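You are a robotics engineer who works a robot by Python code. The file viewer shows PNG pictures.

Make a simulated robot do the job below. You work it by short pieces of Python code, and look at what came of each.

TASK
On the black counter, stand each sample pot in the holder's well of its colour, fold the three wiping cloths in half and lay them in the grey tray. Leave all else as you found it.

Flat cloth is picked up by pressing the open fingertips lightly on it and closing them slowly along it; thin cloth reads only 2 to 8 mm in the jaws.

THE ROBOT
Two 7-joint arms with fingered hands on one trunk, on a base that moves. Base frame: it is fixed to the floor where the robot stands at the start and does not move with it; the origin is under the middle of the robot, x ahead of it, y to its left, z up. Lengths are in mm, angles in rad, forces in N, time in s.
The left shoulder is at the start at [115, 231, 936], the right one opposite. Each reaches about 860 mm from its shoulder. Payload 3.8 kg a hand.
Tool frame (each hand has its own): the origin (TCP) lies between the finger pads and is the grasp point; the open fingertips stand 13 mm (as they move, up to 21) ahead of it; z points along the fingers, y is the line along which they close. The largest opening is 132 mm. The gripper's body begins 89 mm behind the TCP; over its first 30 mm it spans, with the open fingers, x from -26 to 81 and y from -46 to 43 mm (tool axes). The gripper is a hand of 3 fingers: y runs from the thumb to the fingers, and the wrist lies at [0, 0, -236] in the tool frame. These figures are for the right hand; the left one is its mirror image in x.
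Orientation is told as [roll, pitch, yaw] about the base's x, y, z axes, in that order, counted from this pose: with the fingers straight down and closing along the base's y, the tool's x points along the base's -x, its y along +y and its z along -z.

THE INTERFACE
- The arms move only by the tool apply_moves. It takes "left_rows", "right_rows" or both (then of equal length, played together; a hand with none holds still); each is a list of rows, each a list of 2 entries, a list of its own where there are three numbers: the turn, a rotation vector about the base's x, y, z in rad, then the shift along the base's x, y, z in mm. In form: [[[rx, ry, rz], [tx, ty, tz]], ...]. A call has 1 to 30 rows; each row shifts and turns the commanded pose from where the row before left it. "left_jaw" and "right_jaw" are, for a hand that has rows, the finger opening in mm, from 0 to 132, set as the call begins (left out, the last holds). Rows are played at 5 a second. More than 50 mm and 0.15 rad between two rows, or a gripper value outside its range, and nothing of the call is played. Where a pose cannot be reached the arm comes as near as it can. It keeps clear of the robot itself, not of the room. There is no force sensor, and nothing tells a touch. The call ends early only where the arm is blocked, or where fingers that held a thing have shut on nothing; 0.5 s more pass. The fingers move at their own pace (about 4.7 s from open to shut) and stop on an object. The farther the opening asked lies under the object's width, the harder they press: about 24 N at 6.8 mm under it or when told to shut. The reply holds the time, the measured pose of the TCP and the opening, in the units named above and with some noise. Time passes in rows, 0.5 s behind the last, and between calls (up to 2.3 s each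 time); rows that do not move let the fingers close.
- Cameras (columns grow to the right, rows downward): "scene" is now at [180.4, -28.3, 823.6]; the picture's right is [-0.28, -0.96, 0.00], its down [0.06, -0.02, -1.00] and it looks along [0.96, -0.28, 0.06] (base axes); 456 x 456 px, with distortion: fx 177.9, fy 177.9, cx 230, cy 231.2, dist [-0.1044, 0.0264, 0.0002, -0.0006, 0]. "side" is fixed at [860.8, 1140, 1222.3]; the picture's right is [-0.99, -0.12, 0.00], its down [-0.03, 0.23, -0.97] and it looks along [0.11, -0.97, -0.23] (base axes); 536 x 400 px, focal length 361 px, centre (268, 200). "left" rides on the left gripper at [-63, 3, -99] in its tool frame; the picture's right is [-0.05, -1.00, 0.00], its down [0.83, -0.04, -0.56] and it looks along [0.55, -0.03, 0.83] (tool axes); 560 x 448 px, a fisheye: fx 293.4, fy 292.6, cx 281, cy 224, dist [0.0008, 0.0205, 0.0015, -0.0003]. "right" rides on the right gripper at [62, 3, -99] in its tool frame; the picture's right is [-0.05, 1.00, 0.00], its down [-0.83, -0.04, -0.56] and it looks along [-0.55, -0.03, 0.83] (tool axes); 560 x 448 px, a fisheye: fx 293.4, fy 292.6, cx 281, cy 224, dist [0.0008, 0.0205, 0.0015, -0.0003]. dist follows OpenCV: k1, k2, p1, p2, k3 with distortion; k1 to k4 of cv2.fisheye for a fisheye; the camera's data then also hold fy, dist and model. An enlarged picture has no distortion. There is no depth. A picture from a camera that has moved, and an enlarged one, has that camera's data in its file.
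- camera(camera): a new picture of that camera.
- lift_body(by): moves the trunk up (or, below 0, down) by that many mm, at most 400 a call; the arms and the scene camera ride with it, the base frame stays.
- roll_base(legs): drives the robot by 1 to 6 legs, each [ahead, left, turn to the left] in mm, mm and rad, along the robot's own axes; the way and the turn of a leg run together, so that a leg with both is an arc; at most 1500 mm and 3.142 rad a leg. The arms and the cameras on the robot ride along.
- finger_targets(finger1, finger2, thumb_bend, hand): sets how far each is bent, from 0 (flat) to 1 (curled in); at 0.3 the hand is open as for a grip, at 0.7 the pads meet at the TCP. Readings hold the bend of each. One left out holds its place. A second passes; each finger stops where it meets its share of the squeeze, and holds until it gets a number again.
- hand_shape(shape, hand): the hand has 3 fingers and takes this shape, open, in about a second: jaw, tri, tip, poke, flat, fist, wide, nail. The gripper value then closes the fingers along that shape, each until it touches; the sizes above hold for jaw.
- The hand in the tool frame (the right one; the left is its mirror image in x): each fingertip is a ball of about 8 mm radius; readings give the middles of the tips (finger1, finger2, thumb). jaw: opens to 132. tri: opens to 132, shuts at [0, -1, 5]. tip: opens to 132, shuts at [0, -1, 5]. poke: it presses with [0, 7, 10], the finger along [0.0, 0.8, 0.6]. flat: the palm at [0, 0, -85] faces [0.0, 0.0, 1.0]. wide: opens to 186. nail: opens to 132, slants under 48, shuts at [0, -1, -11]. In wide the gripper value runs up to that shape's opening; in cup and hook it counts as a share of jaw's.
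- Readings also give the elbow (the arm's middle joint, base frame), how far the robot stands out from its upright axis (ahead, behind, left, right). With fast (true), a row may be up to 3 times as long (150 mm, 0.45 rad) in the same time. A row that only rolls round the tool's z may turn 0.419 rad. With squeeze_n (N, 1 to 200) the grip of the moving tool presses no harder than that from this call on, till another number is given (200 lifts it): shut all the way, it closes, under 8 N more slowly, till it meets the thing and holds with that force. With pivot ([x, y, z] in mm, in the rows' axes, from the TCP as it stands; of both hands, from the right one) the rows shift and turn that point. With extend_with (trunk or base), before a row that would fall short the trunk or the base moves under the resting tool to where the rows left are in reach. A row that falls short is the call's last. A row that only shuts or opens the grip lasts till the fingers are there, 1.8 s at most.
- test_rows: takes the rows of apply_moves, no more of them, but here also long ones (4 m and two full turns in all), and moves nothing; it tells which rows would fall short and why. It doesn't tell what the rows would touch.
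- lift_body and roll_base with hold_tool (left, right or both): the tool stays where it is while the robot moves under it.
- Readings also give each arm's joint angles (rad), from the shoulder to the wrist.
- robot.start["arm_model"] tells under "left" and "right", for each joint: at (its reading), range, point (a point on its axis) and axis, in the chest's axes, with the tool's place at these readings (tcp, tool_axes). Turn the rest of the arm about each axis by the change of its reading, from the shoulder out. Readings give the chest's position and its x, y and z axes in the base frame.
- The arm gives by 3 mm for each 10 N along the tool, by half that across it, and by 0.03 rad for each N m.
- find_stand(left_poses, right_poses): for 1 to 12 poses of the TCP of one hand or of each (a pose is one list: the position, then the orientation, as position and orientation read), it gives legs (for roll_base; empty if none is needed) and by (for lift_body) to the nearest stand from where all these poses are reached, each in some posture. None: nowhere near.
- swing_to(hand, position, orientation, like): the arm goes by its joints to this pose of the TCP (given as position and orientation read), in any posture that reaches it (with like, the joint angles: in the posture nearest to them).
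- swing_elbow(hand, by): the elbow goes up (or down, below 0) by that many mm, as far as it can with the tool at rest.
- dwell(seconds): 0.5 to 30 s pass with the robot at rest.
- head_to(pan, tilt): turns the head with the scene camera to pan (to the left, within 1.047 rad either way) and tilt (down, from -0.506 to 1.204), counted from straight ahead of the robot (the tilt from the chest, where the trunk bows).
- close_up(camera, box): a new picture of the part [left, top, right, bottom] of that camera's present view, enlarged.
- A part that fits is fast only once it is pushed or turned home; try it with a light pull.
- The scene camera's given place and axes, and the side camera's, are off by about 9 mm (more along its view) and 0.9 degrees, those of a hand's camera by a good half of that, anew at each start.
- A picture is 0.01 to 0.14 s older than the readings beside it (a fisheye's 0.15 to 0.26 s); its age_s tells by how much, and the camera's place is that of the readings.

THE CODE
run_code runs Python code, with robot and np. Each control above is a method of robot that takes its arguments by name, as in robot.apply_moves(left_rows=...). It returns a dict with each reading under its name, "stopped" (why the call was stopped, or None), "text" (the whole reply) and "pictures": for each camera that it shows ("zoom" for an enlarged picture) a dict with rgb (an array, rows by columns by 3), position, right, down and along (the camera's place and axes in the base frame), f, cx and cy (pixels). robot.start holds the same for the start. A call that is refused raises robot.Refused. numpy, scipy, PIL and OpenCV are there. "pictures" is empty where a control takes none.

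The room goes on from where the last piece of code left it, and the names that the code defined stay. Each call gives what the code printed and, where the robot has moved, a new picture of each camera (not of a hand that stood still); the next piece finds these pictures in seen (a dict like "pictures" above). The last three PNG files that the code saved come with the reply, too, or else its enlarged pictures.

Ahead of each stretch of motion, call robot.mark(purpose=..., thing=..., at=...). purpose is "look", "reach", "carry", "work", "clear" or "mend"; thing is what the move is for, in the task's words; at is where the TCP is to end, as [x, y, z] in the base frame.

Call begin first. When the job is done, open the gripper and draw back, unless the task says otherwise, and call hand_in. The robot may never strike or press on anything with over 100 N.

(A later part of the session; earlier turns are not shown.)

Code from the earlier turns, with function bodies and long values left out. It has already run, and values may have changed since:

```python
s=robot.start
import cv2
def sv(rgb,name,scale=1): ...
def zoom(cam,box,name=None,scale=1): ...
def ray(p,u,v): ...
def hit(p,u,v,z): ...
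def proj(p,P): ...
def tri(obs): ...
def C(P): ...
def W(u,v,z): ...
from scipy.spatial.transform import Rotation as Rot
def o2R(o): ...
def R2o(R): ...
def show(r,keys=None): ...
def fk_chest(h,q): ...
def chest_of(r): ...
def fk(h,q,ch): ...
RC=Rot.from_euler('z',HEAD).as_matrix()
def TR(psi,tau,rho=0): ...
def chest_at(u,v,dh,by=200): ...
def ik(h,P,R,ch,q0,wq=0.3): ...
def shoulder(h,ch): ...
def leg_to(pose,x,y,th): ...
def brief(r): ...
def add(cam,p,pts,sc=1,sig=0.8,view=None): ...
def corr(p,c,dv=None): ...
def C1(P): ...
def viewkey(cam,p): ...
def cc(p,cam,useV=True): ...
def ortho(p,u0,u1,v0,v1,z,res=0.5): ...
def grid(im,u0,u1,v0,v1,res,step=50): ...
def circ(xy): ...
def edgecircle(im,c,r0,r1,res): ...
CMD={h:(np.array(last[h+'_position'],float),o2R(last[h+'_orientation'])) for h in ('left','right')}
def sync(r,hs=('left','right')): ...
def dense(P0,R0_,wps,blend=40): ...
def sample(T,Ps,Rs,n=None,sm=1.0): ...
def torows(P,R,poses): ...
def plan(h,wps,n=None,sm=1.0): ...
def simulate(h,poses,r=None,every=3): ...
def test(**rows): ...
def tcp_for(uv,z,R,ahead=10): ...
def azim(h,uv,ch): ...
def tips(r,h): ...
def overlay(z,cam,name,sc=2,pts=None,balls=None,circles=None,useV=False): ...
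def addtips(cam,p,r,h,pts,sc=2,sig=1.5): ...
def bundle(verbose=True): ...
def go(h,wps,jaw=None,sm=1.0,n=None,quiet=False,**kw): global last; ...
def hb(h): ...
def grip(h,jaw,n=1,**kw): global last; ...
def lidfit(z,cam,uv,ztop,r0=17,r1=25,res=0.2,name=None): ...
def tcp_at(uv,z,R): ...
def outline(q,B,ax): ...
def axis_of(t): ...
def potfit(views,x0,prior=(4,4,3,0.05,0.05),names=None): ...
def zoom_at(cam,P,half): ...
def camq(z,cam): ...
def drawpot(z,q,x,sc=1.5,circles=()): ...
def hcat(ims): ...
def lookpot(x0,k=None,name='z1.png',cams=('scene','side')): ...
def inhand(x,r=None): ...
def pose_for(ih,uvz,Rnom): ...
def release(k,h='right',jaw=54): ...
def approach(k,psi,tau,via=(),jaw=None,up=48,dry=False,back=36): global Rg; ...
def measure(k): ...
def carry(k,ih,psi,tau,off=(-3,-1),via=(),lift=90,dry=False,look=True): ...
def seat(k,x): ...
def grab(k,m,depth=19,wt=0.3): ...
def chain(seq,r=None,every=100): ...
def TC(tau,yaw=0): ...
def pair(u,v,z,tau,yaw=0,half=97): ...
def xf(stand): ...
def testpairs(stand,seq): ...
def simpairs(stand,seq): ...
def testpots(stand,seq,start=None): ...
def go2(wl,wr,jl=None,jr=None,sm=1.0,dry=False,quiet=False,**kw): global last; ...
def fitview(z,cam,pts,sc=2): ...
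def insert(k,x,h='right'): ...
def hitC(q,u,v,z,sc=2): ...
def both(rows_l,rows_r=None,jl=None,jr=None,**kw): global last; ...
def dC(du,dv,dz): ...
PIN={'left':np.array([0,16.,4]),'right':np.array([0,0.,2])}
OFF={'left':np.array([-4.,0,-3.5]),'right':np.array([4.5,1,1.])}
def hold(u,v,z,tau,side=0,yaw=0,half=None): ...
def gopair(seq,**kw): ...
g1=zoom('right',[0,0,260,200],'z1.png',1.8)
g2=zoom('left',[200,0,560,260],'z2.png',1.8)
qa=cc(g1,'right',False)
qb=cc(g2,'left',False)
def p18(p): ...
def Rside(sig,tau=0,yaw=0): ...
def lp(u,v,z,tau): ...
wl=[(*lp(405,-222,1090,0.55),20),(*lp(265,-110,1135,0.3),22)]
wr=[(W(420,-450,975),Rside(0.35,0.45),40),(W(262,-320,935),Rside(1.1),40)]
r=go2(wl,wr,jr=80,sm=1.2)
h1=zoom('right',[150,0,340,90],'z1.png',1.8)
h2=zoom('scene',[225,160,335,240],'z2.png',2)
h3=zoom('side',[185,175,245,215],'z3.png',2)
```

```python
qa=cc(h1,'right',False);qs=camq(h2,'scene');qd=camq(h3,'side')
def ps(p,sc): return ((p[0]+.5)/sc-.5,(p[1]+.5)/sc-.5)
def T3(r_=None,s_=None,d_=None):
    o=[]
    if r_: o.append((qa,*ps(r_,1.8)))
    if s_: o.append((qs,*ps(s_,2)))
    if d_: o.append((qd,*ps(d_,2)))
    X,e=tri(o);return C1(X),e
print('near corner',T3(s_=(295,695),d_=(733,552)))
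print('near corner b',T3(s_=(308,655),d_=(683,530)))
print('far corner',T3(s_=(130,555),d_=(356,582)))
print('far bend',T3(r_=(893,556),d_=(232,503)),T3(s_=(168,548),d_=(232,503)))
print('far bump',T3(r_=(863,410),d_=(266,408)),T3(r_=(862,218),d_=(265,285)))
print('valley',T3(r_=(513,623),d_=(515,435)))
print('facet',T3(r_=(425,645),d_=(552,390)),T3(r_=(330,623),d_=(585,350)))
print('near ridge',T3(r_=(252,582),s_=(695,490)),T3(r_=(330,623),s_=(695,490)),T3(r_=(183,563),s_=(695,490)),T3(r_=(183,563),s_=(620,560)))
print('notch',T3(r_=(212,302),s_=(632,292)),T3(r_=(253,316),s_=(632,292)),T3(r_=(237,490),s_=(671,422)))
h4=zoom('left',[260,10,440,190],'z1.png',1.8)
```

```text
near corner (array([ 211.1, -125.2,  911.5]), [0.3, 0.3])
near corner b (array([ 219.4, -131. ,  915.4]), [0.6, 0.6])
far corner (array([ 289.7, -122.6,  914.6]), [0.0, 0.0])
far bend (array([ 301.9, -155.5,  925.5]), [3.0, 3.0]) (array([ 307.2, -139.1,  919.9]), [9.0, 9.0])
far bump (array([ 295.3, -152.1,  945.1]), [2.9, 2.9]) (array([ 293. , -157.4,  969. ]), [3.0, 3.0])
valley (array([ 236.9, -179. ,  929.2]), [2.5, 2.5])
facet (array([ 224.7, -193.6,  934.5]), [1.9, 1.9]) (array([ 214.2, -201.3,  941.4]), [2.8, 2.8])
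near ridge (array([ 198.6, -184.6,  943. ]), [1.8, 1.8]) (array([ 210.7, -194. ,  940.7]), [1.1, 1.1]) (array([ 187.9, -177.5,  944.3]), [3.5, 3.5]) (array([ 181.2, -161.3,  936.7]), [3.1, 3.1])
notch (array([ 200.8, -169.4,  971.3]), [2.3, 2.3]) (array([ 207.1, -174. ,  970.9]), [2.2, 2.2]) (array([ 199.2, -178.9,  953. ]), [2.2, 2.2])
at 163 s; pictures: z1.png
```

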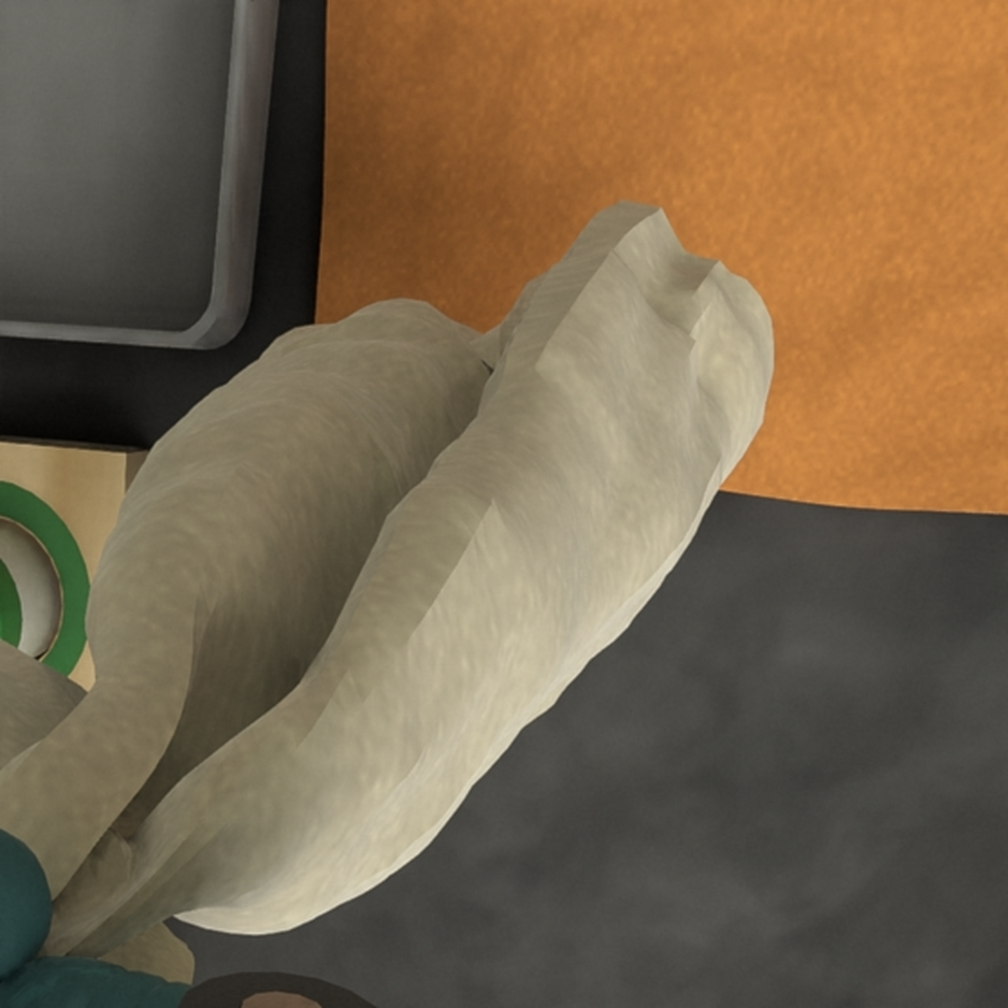

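```python
def lp2(u,v,z,tau,roll):
    R=TC(tau)@Rot.from_euler('z',roll).as_matrix();return (W(*(np.array([u,v,z])-OFF['left']))-R@PIN['left'],R)
robot.mark(purpose='mend',thing='white wiping cloth',at=[float(a) for a in W(235,-120,1160)])
Pr,Rr_=CMD['right']
wl=[(*lp2(248,-115,1150,0.25,-np.pi/2),30),(*lp2(235,-120,1160,0.2,-np.pi+0.01),30)]
wr=[(W(245,-300,945),Rside(1.15),30),(W(230,-270,960),Rside(1.2),30)]
r=go2(wl,wr,jr=125,sm=1.2)
if r:
    last=robot.dwell(seconds=1.0)
    h1=zoom('right',[130,0,430,200],'z1.png',1.8);h2=zoom('scene',[150,10,350,240],'z2.png',2);h3=zoom('side',[170,130,280,215],'z3.png',2)
```

```text
t 168.2 left [ 254.1 -120.3 1170.8] err [ 0.2 -0.1  0.2] [ 0.001 -0.001  0.001] w 7.6 q [2.704, 0.649, -1.588, 1.419, -0.993, 1.616, 1.482] elb [ 165.  173. 1365.] tips [[-11.7, 17.7, 2.6], [11.7, 22.1, 4.5], [0.0, 11.0, -1.8]] chest [809.7, -182.5, 1116.4]
t 168.2 right [ 230.4 -270.2  958.8] err [ 0.4 -0.2 -1.2] [-0.001  0.003 -0.002] w 124.6 q [0.953, 1.328, -0.557, 1.646, 2.567, -1.311, 0.108] elb [ -64. -544. 1050.] tips [[11.8, 70.5, 5.4], [-11.7, 70.6, 4.9], [-0.2, -72.1, 3.9]] chest [809.7, -182.5, 1116.4]
at 170 s; pictures: scene, right, left, side, z1.png, z2.png, z3.png
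```

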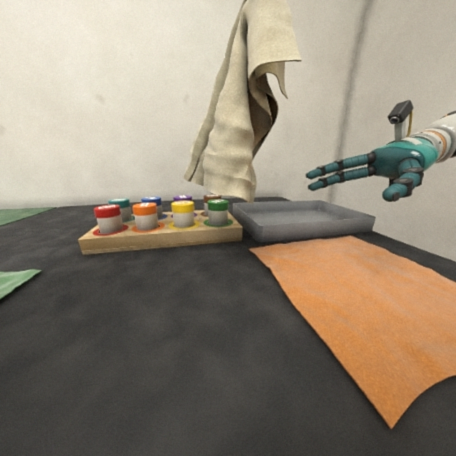

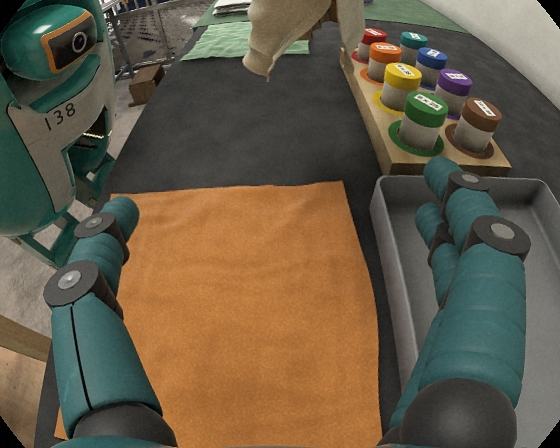

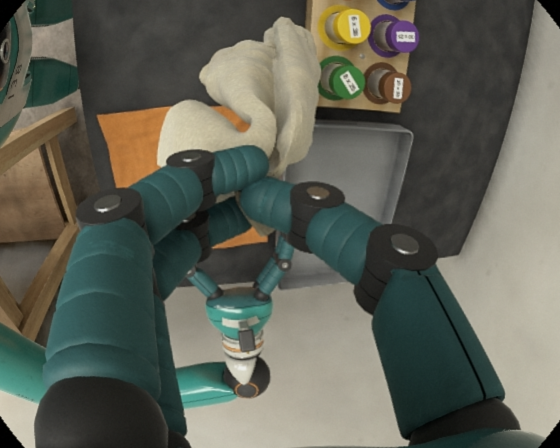

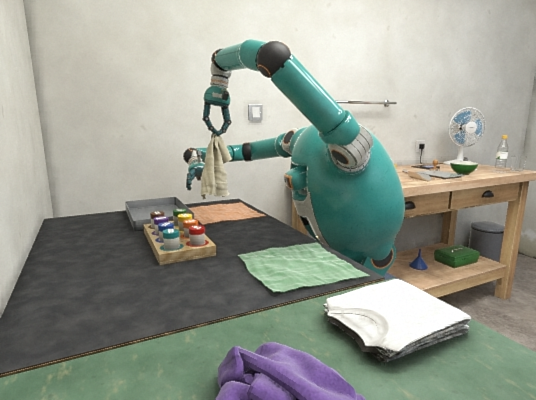

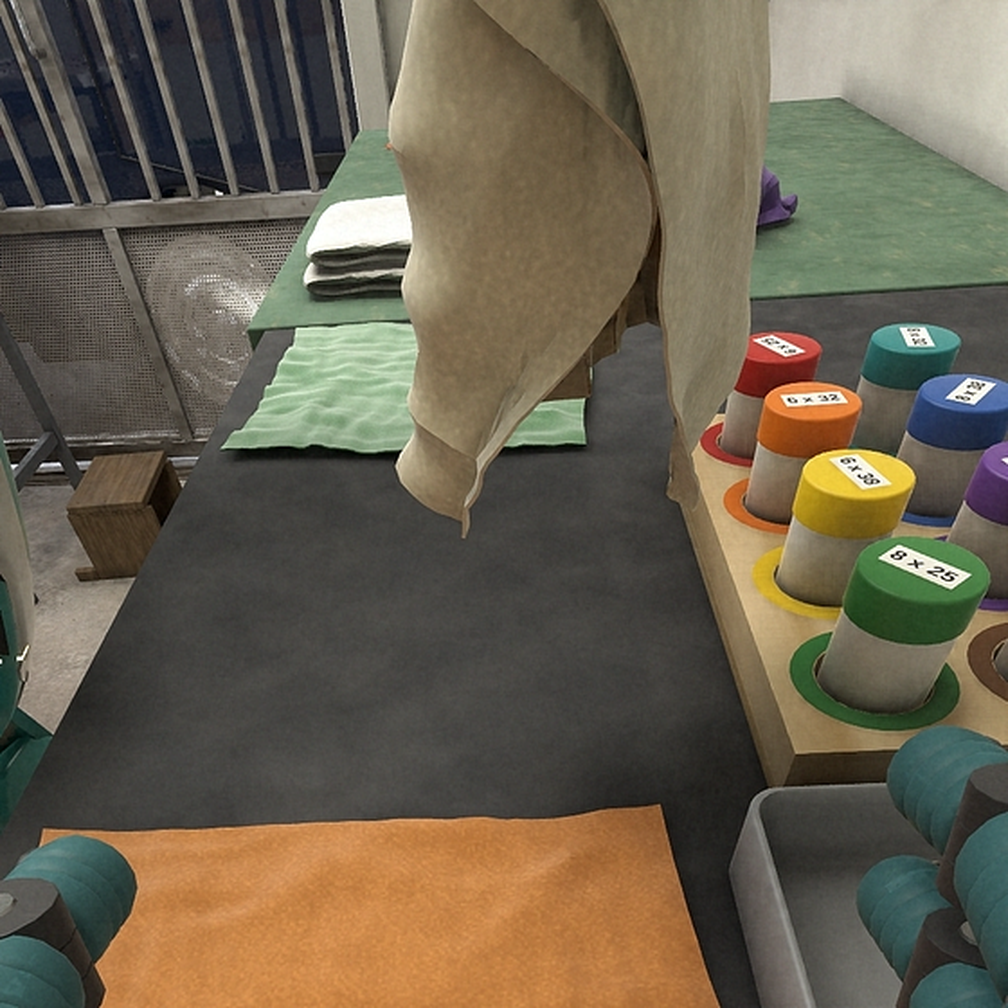

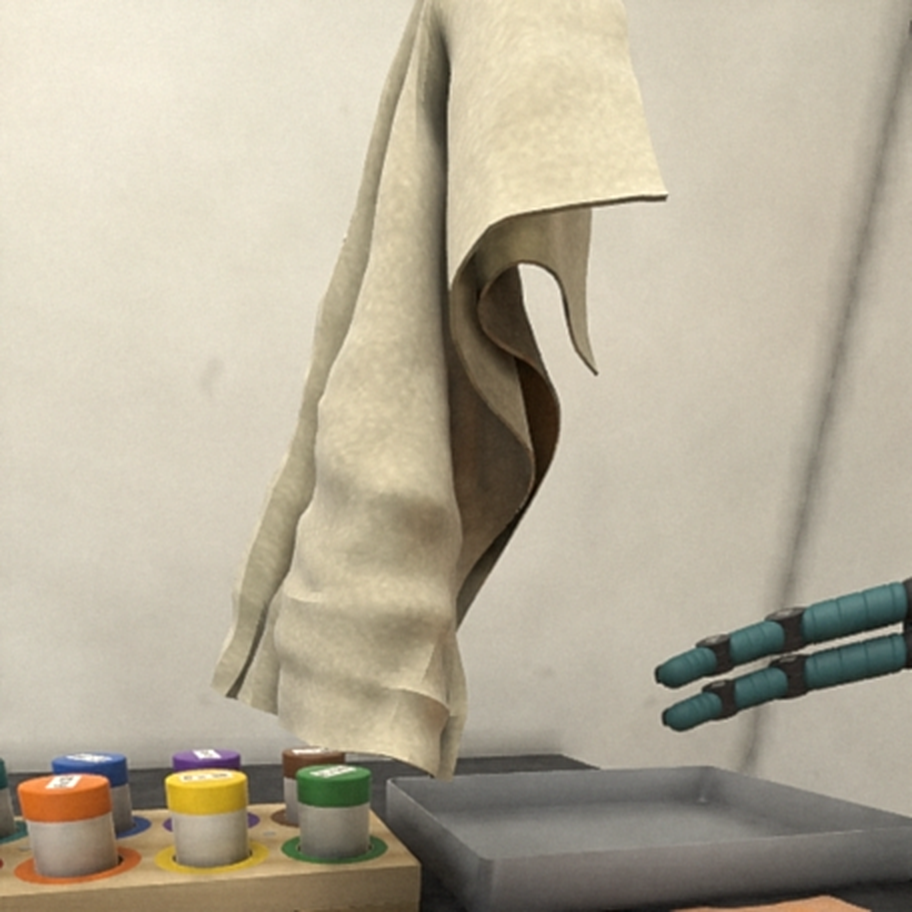

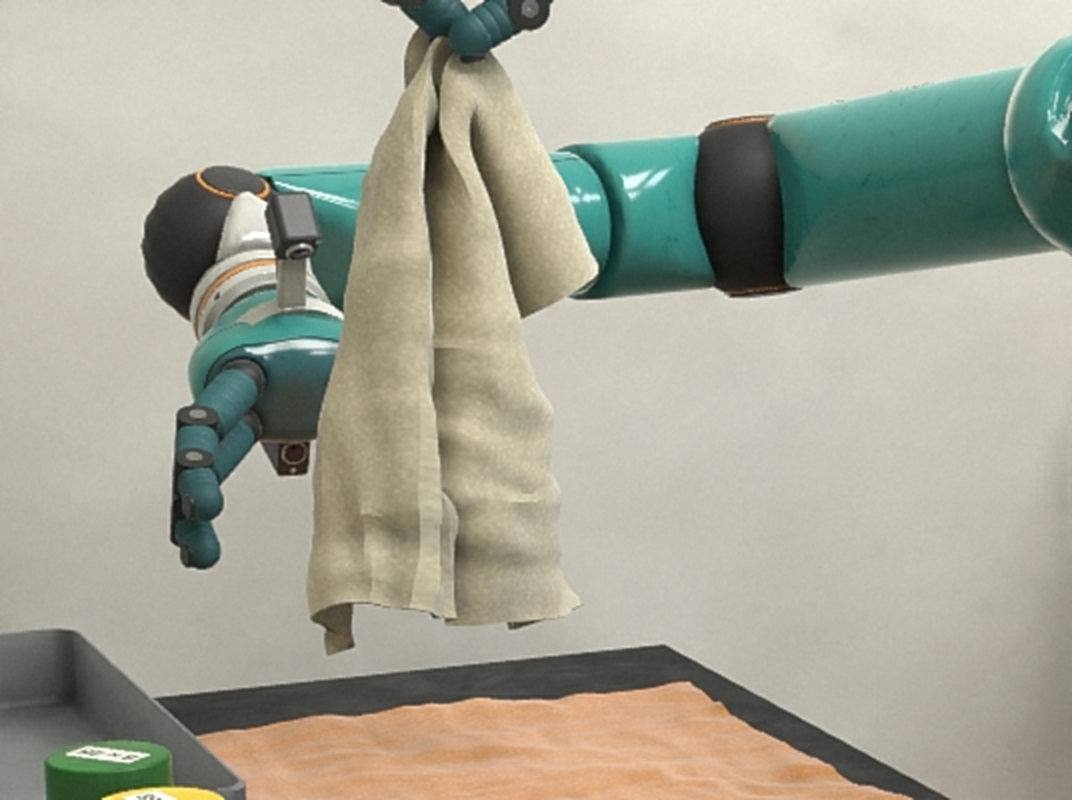

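```python
qa=cc(h1,'right',False);qs=camq(h2,'scene');qd=camq(h3,'side')
print('near corner',T3(r_=(465,538),s_=(445,778)),T3(r_=(465,538),d_=(508,629)))
print('near kink',T3(r_=(477,462),s_=(447,705)))
print('near bend',T3(r_=(397,470),d_=(583,603)),T3(r_=(397,470),s_=(300,742)))
print('far corner',T3(r_=(690,505),d_=(330,655)),T3(r_=(690,505),s_=(455,772)))
print('far b',T3(r_=(668,497),d_=(353,647)))
print('far bend',T3(r_=(752,330),d_=(307,600)))
print('edge S near',T3(r_=(655,210),s_=(533,478)),'edge S far',T3(r_=(645,130),s_=(560,420)))
print('valley',T3(r_=(592,398),d_=(455,622)))
k1=zoom('right',[225,0,375,100],'z1.png',1.8);k2=zoom('scene',[180,140,280,215],'z2.png',2)
```

```text
near corner (array([ 221.3, -112.2,  937.7]), [4.4, 4.4]) (array([ 222.8, -126. ,  938.8]), [2.6, 2.6])
near kink (array([ 226.7, -113.4,  961. ]), [4.9, 4.9])
near bend (array([ 201.5, -104.9,  950.4]), [1.4, 1.4]) (array([197.5, -62.4, 947.1]), [12.8, 12.8])
far corner (array([ 294.9, -110.9,  938. ]), [3.7, 3.7]) (array([ 283.4, -133.2,  939.5]), [9.5, 9.5])
far b (array([ 287. , -110.2,  940.4]), [3.0, 3.0])
far bend (array([315.8, -65.8, 968.8]), [2.5, 2.5])
edge S near (array([ 262.8, -155.4, 1028.5]), [13.0, 13.0]) edge S far (array([ 257.4, -160.1, 1042. ]), [15.8, 15.8])
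valley (array([263.3, -70.7, 954.9]), [0.2, 0.2])
at 170 s; pictures: z1.png, z2.png
```

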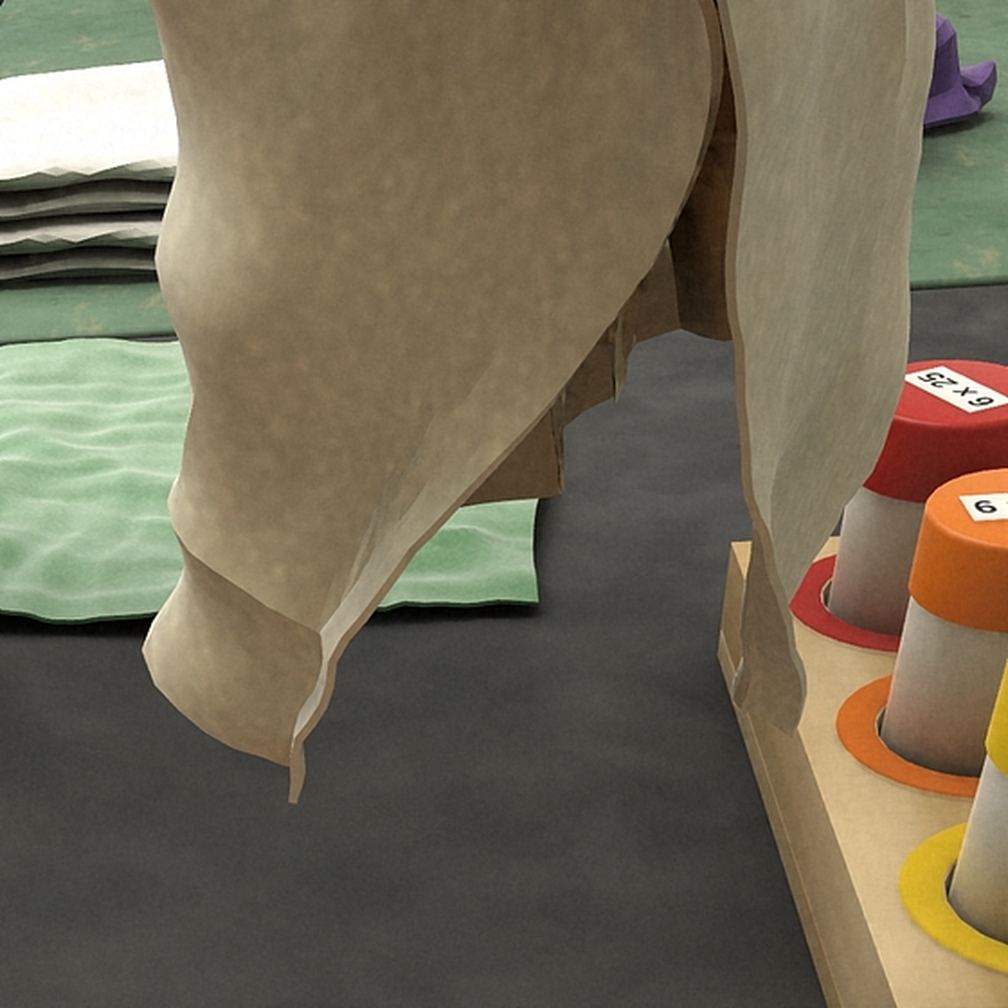

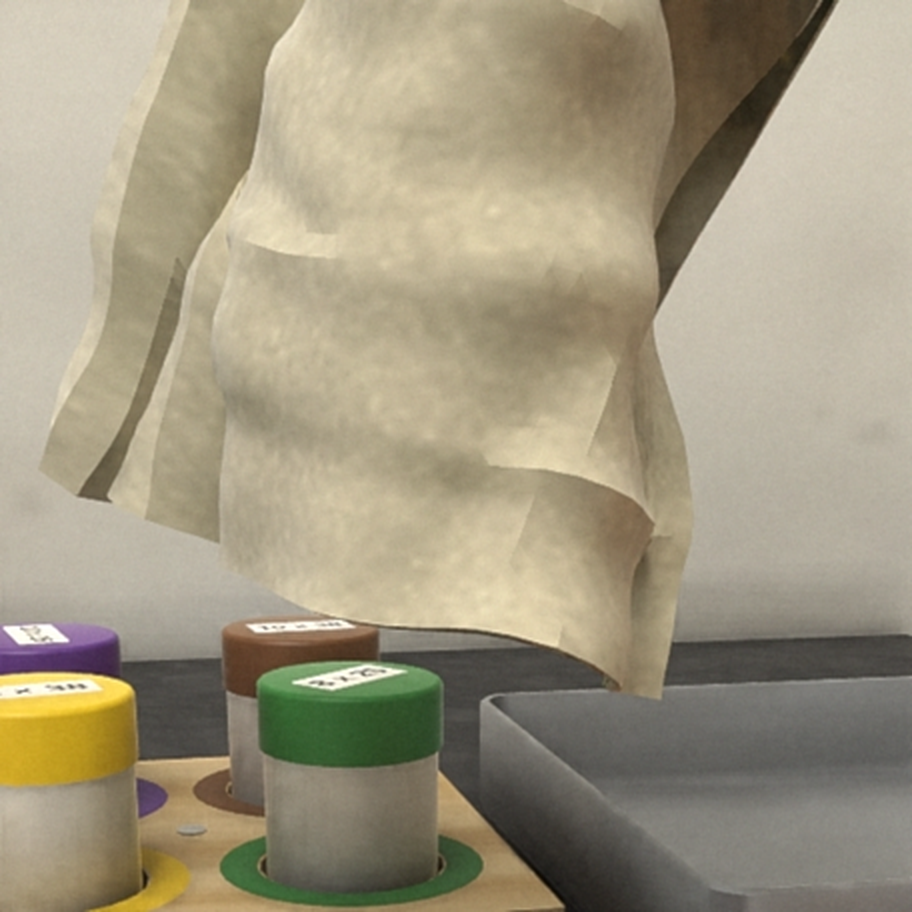

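```python
def Rs(sig,yaw): return Rot.from_euler('z',yaw).as_matrix()@Rside(sig)
for sig in (1.75,1.6,1.5,1.4):
    Rq=Rs(sig,0.165);gq=W(252,-94,972)-5*Rq[:,2]
    wps=[(gq-85*Rq[:,2],Rq,30),(gq,Rq,16)]
    poses,rows=plan('right',wps);t=robot.test_rows(right_rows=rows);print(sig,t['text'].split('\n')[0][:150])
    if 'every row' in t['text']: break
simulate('right',poses,every=20)
robot.mark(purpose='mend',thing='white wiping cloth',at=[float(a) for a in gq])
r=go('right',wps,jaw=132)
k1=zoom('right',[80,20,480,300],'z1.png',1.8);k2=zoom('scene',[170,110,320,225],'z2.png',2);k3=zoom('side',[175,165,255,215],'z3.png',2)
```

```text
1.75 every row is in reach
0 [ 232. -265.  960.] [ 0.96  1.3  -0.56  1.63  2.58 -1.32  0.1 ] 0.0 [ -59. -541. 1043.]
11 [253. -99. 971.] [ 1.01  0.79 -0.64  1.52  2.7  -1.24 -0.  ] 0.0 [  16. -446.  930.]
time_s: 173.1
left_position: [1211.4, -64.3, 1171.8]
left_orientation: [-0.202, -0.004, 2.143]
left_gripper_width: 7.2
left_shape: jaw
left_bend: [0.67, 0.62, 0.98]
left_fingertips: [[-12.3, 14.4, 1.6], [11.7, 22.1, 4.5], [0.2, 11.5, -1.6]]
left_joint angles: [2.702, 0.649, -1.588, 1.419, -0.995, 1.614, 1.478]
left_elbow: [977.1, 131.0, 1365.0]
right_position: [1237.1, -88.1, 958.4]
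right_orientation: [-3.126, 1.403, 2.321]
right_gripper_width: 130.7
right_shape: jaw
right_bend: [0.3, 0.3, 0.31]
right_fingertips: [[12.0, 74.2, 5.9], [-12.4, 74.3, 4.5], [0.8, -75.8, 4.1]]
right_joint angles: [0.932, 0.73, -0.421, 1.389, 2.573, -1.454, 0.073]
right_elbow: [1179.1, -468.1, 911.8]
right joints allow a turn about the tool's z of: [3.142, -3.491]
trunk travel left (down, up): [-415.0, 67.0]
robot x, y, heading: [783.0, -195.7, 0.397]
stands out: [590.0, 280.0, 300.0, 480.0]
chest position: [808.6, -182.5, 1117.0]
chest axes: [[0.8598, 0.3534, -0.3686], [-0.3803, 0.9248, -0.0004], [0.3407, 0.1405, 0.9296]]
head pan, tilt: [-0.051, 0.349]
stopped in row 9 (right hand): the arm was blocked; the commanded pose is now the measured one
at 174 s; pictures: scene, right, side, z1.png, z2.png, z3.png
```

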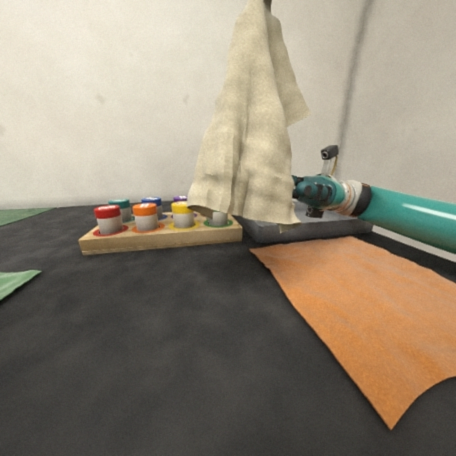

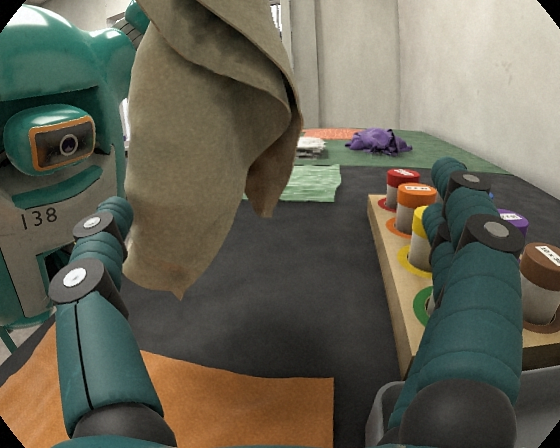

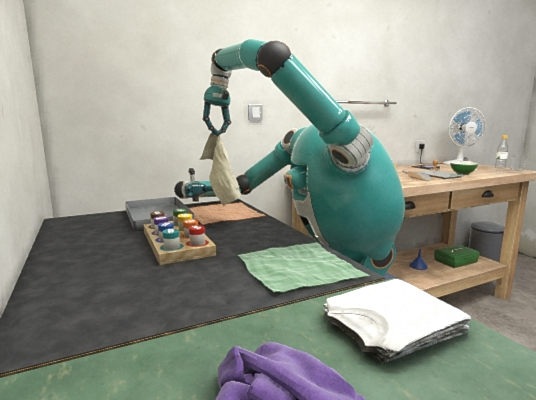

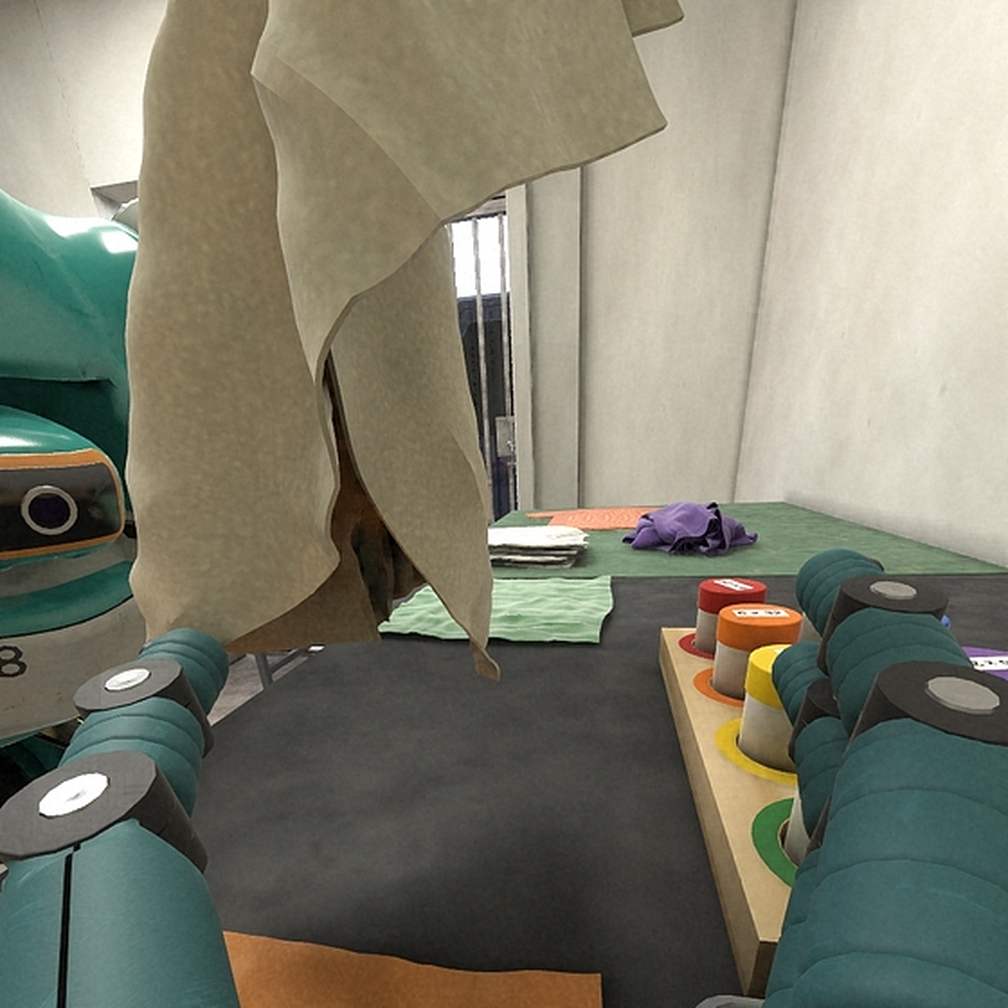

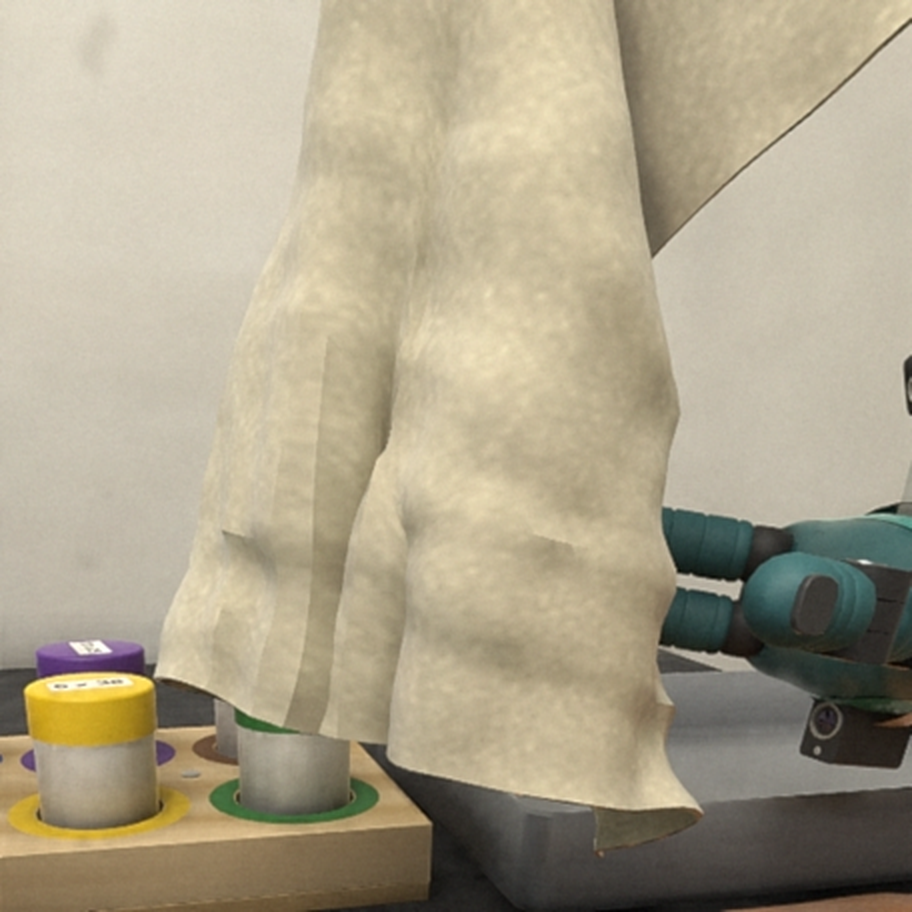

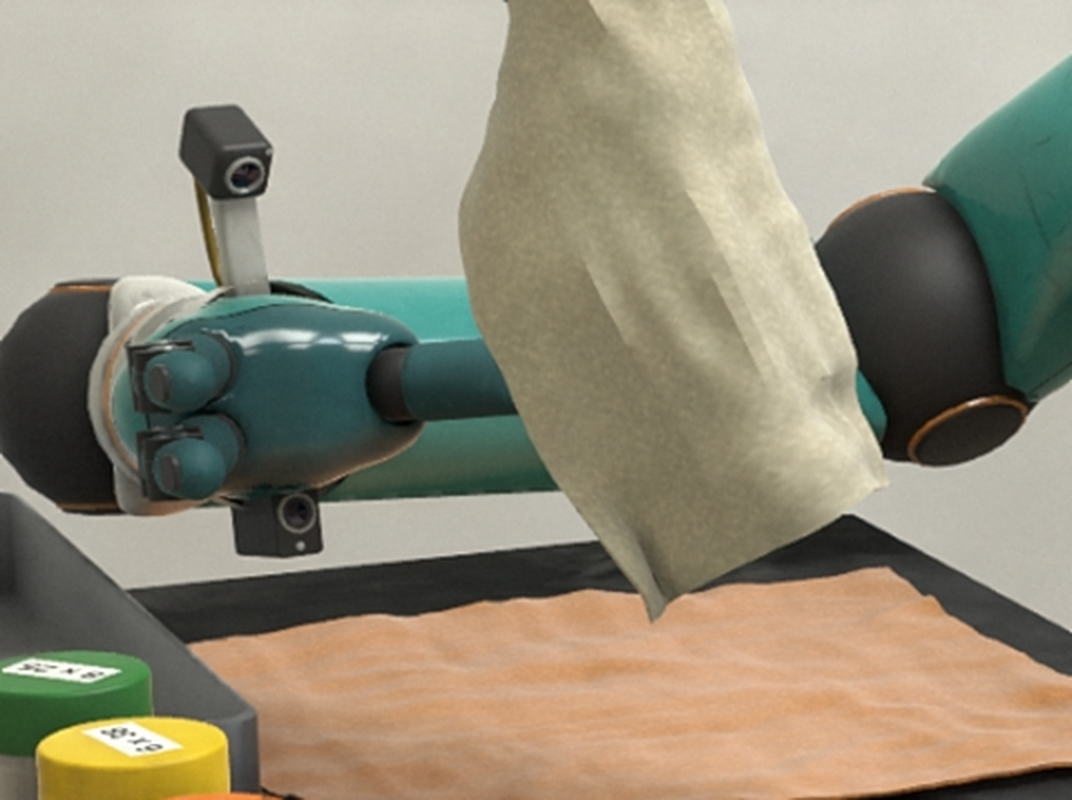

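```python
last=robot.dwell(seconds=1.5);brief(last);print(last['left_fingertips'])
p,R,pts,_=fk('right',last['right_joint angles'],chest_of(last));print('wrist',C(pts[5]),'elbow',C(pts[3]))
k1=zoom('side',[110,120,320,260],'z1.png',2);k2=zoom('scene',[160,0,456,300],'z2.png',2);k3=zoom('left',[140,0,440,300],'z3.png',1.8)
```

```text
t 177.9 stopped None
left [ 254. -121. 1171.] [1212.6  -64.7 1170.6] [-0.201, -0.005, 2.141] w 7.2 q [2.7, 0.649, -1.588, 1.421, -0.995, 1.613, 1.478] elb [ 165.  172. 1365.]
right [ 262. -155.  958.] [1238.   -88.7  958. ] [-3.114, 1.403, 2.332] w 130.7 q [0.93, 0.73, -0.421, 1.391, 2.571, -1.452, 0.075] elb [   3. -439.  912.]
base [782.5, -195.9, 0.395] [-177.    7.] -0.188 out [590.0, 280.0, 300.0, 480.0] travel [-415.0, 67.0]
[[-12.3, 14.4, 1.6], [11.7, 22.1, 4.5], [0.2, 11.5, -1.6]]
wrist [ 296. -385.  918.] elbow [   2. -439.  912.]
at 178 s; pictures: scene, side, z1.png, z2.png, z3.png
```

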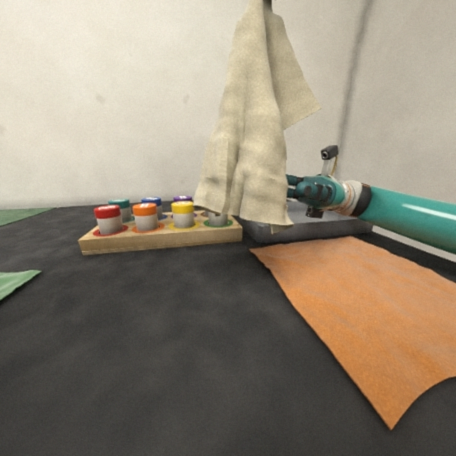

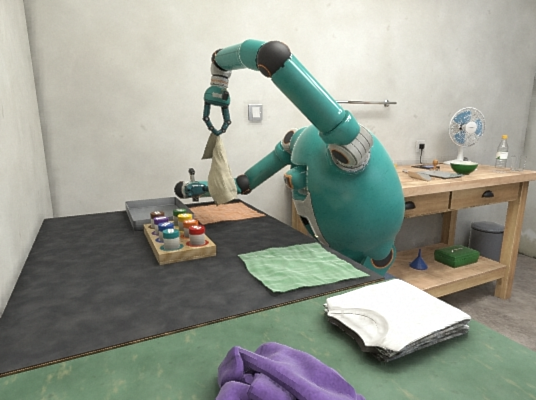

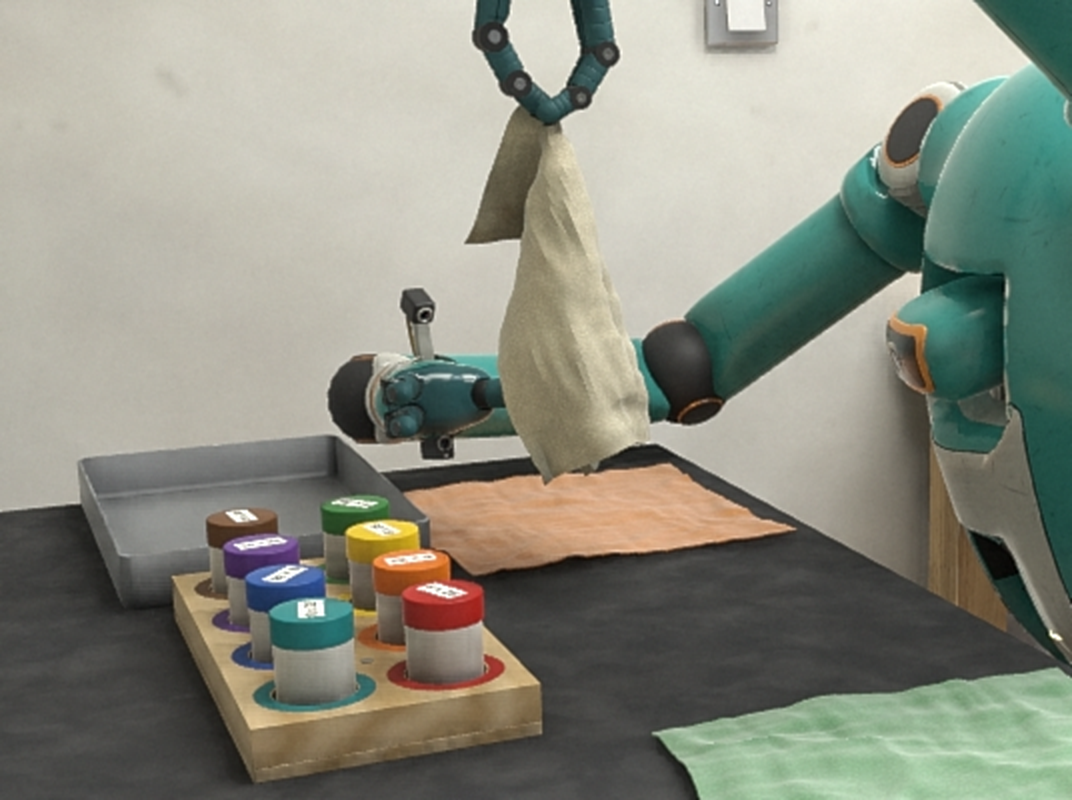

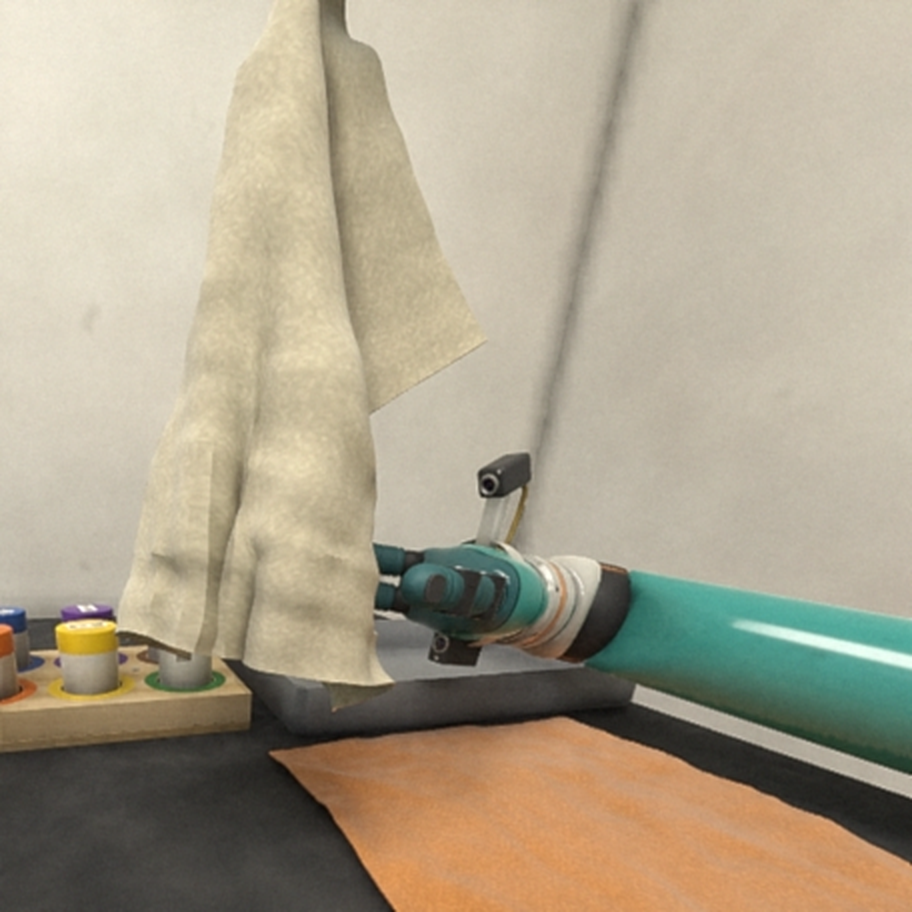

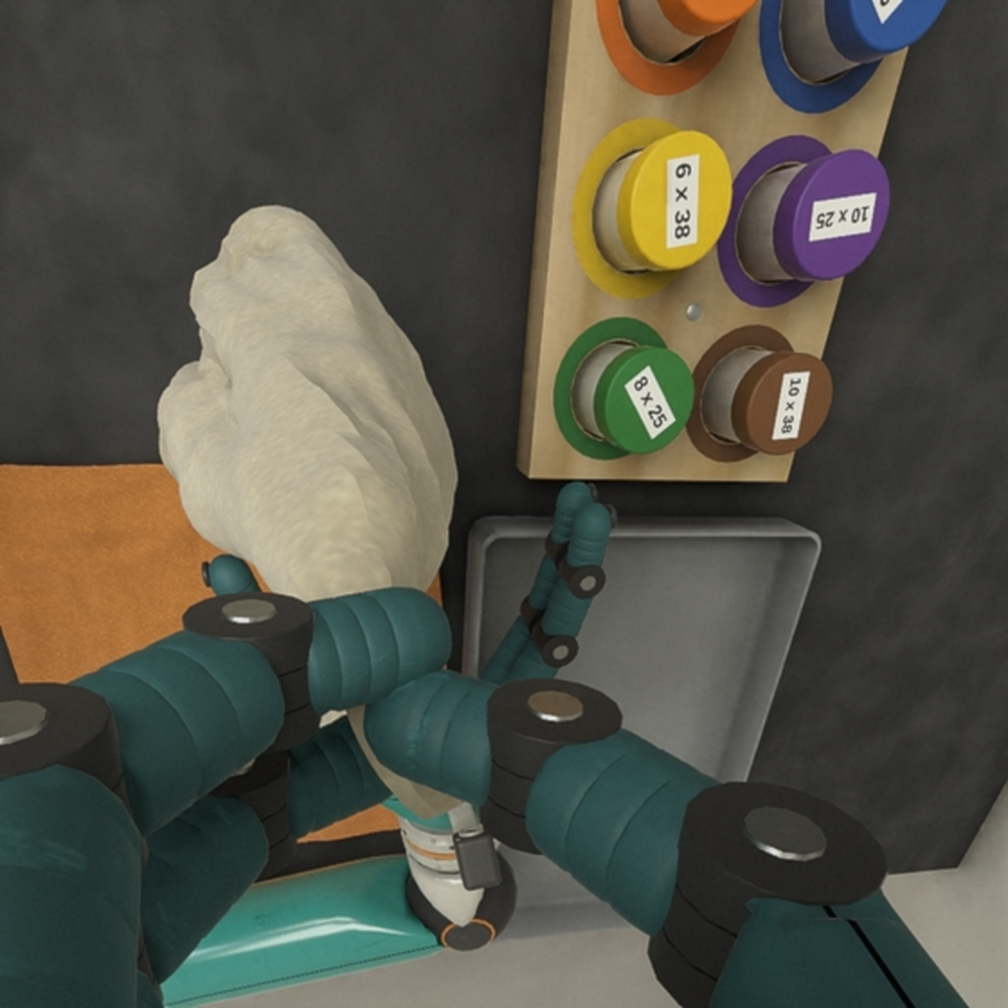

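```python
h1=zoom('right',[90,130,330,320],'z1.png',1.8);h2=zoom('scene',[185,165,315,250],'z2.png',2);h3=zoom('side',[200,170,260,212],'z3.png',2)
# tray: compare with the first side picture
a=s['pictures']['side']['rgb'][195:232,120:170].astype(np.float32).mean(2);b=robot.camera(camera='side')['pictures']['side']['rgb'][195:232,120:170].astype(np.float32).mean(2)
print('tray shift px',cv2.phaseCorrelate(a[2:20,4:50].copy(),b[2:20,4:50].copy()))
```

```text
tray shift px ((0.048048349266000656, 0.30212043532438315), 0.8227562976104242)
at 178 s; pictures: z1.png, z2.png, z3.png
```

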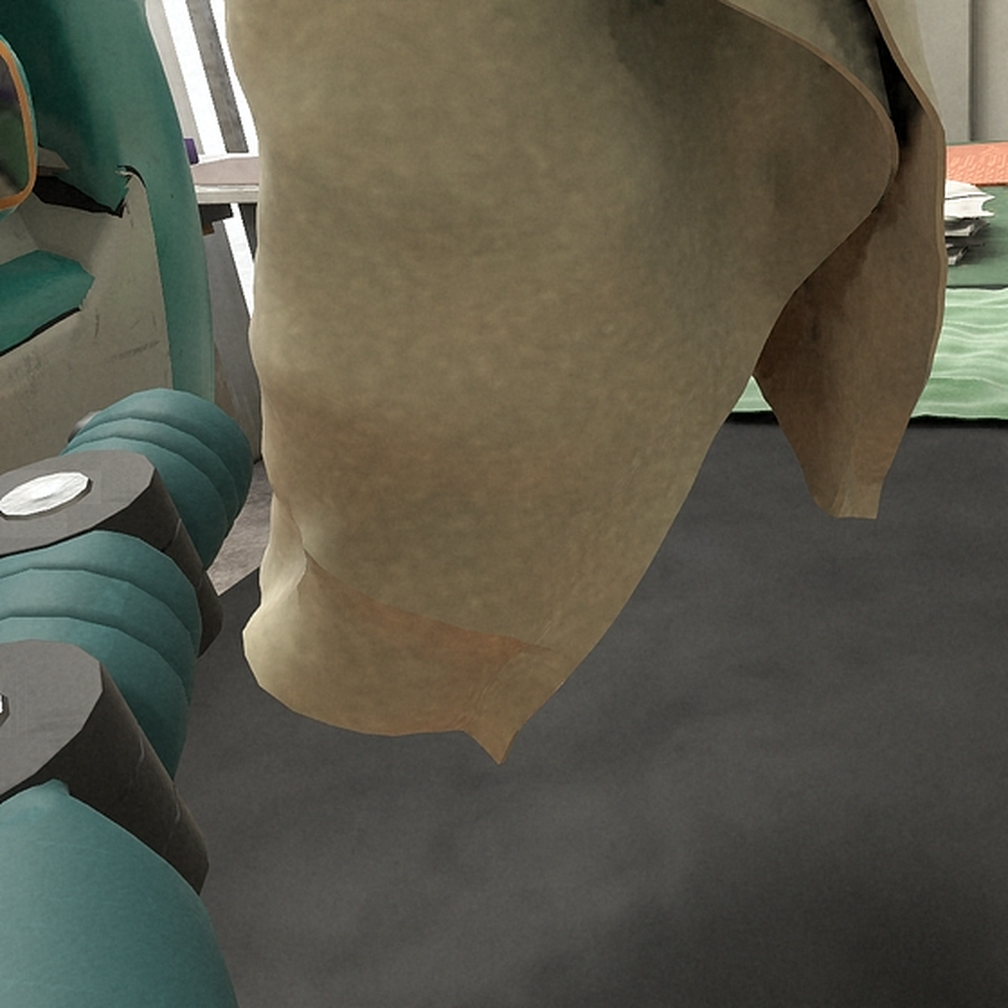

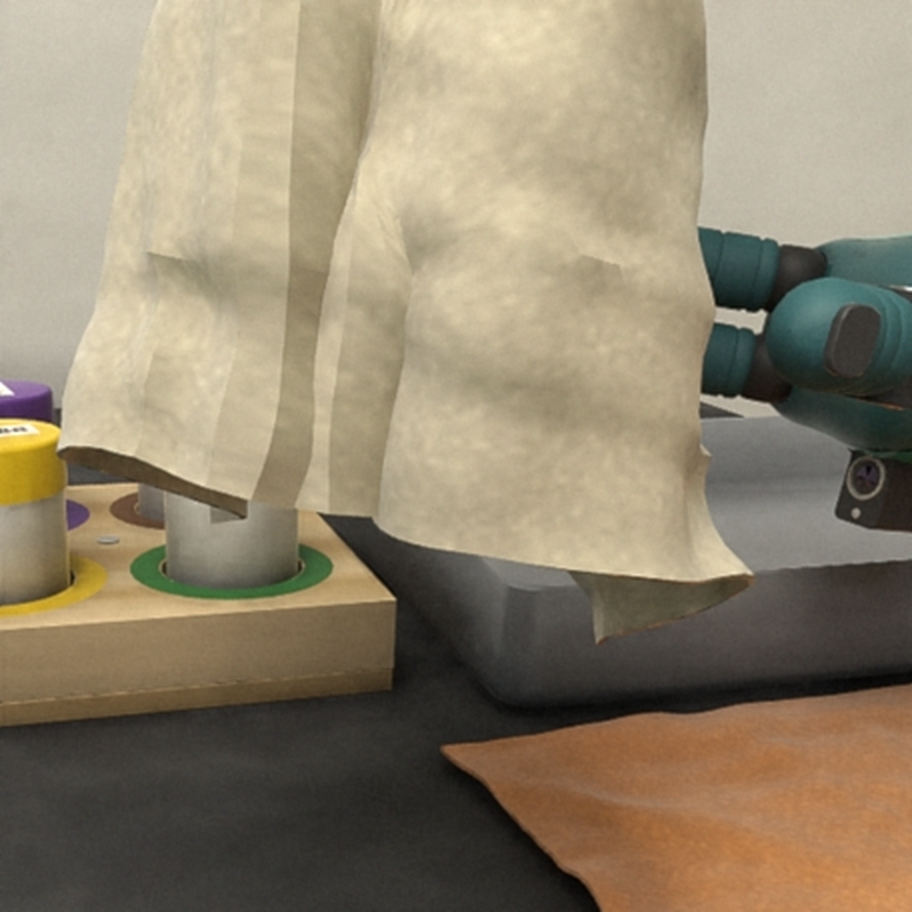

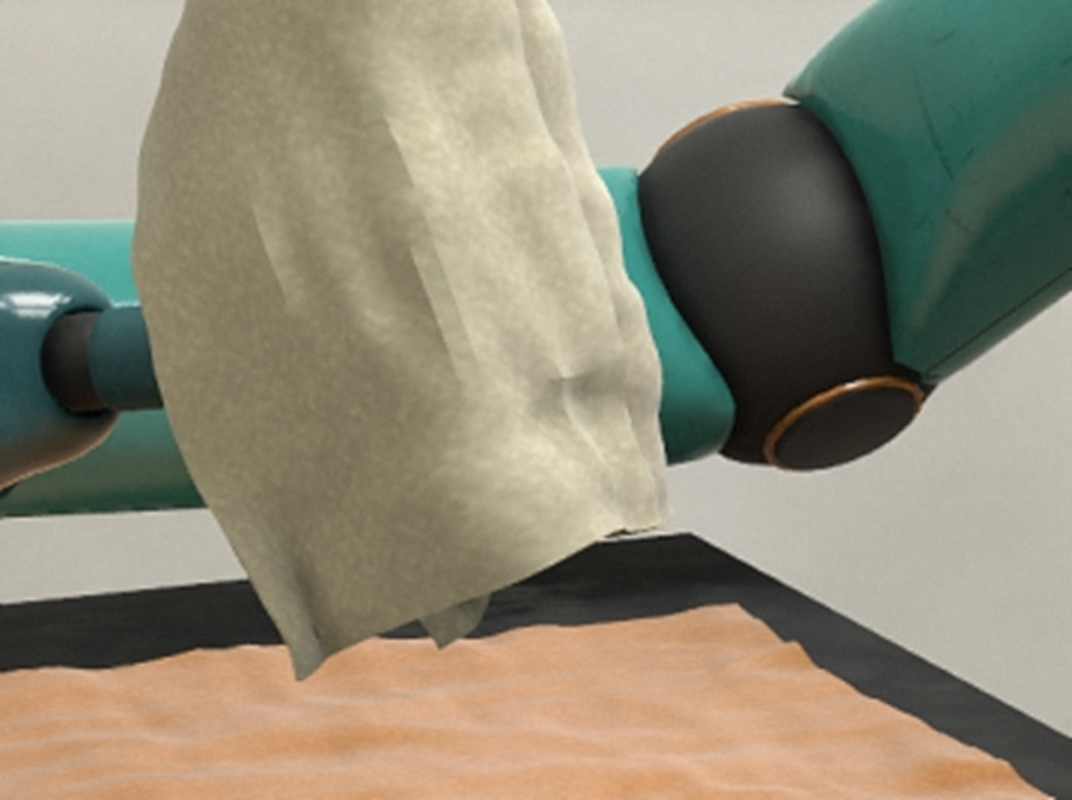

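```python
qa=cc(h1,'right',False);qs=camq(h2,'scene');qd=camq(h3,'side')
qa['position']=qa['position']+dC(4,1,1)
print('near corner',T3(r_=(500,765),s_=(597,644)),T3(s_=(597,644),d_=(440,648)))
print('near bend',T3(r_=(245,640),s_=(752,577)))
print('near lip',T3(r_=(468,730),s_=(625,632)))
print('far corner',T3(r_=(877,519),d_=(300,680)),T3(s_=(212,522),d_=(300,680)))
print('far bend',T3(s_=(58,453),d_=(600,540)),T3(s_=(58,453),d_=(660,525)))
print('valley',T3(s_=(378,517),d_=(660,525)))
print('left pinch',C1(np.array(last['left_position'])+o2R(last['left_orientation'])@np.array([6,17,2.]))+OFF['left'])
```

```text
near corner (array([ 212.1, -140.7,  901.8]), [0.9, 0.9]) (array([ 211.5, -139.6,  903.1]), [0.5, 0.5])
near bend (array([ 179.9, -148. ,  926.2]), [0.5, 0.5])
near lip (array([ 206.9, -141.6,  907.1]), [0.8, 0.8])
far corner (array([261.9, -78.6, 915.3]), [1.3, 1.3]) (array([262. , -74.3, 916.8]), [0.3, 0.3])
far bend (array([212.6, -41.4, 945.1]), [1.2, 1.2]) (array([200.8, -40.8, 947.3]), [0.8, 0.8])
valley (array([184. , -86. , 937.9]), [0.6, 0.6])
left pinch [ 233.9 -126.3 1161.7]
at 178 s; pictures: none, as the robot has not moved
```

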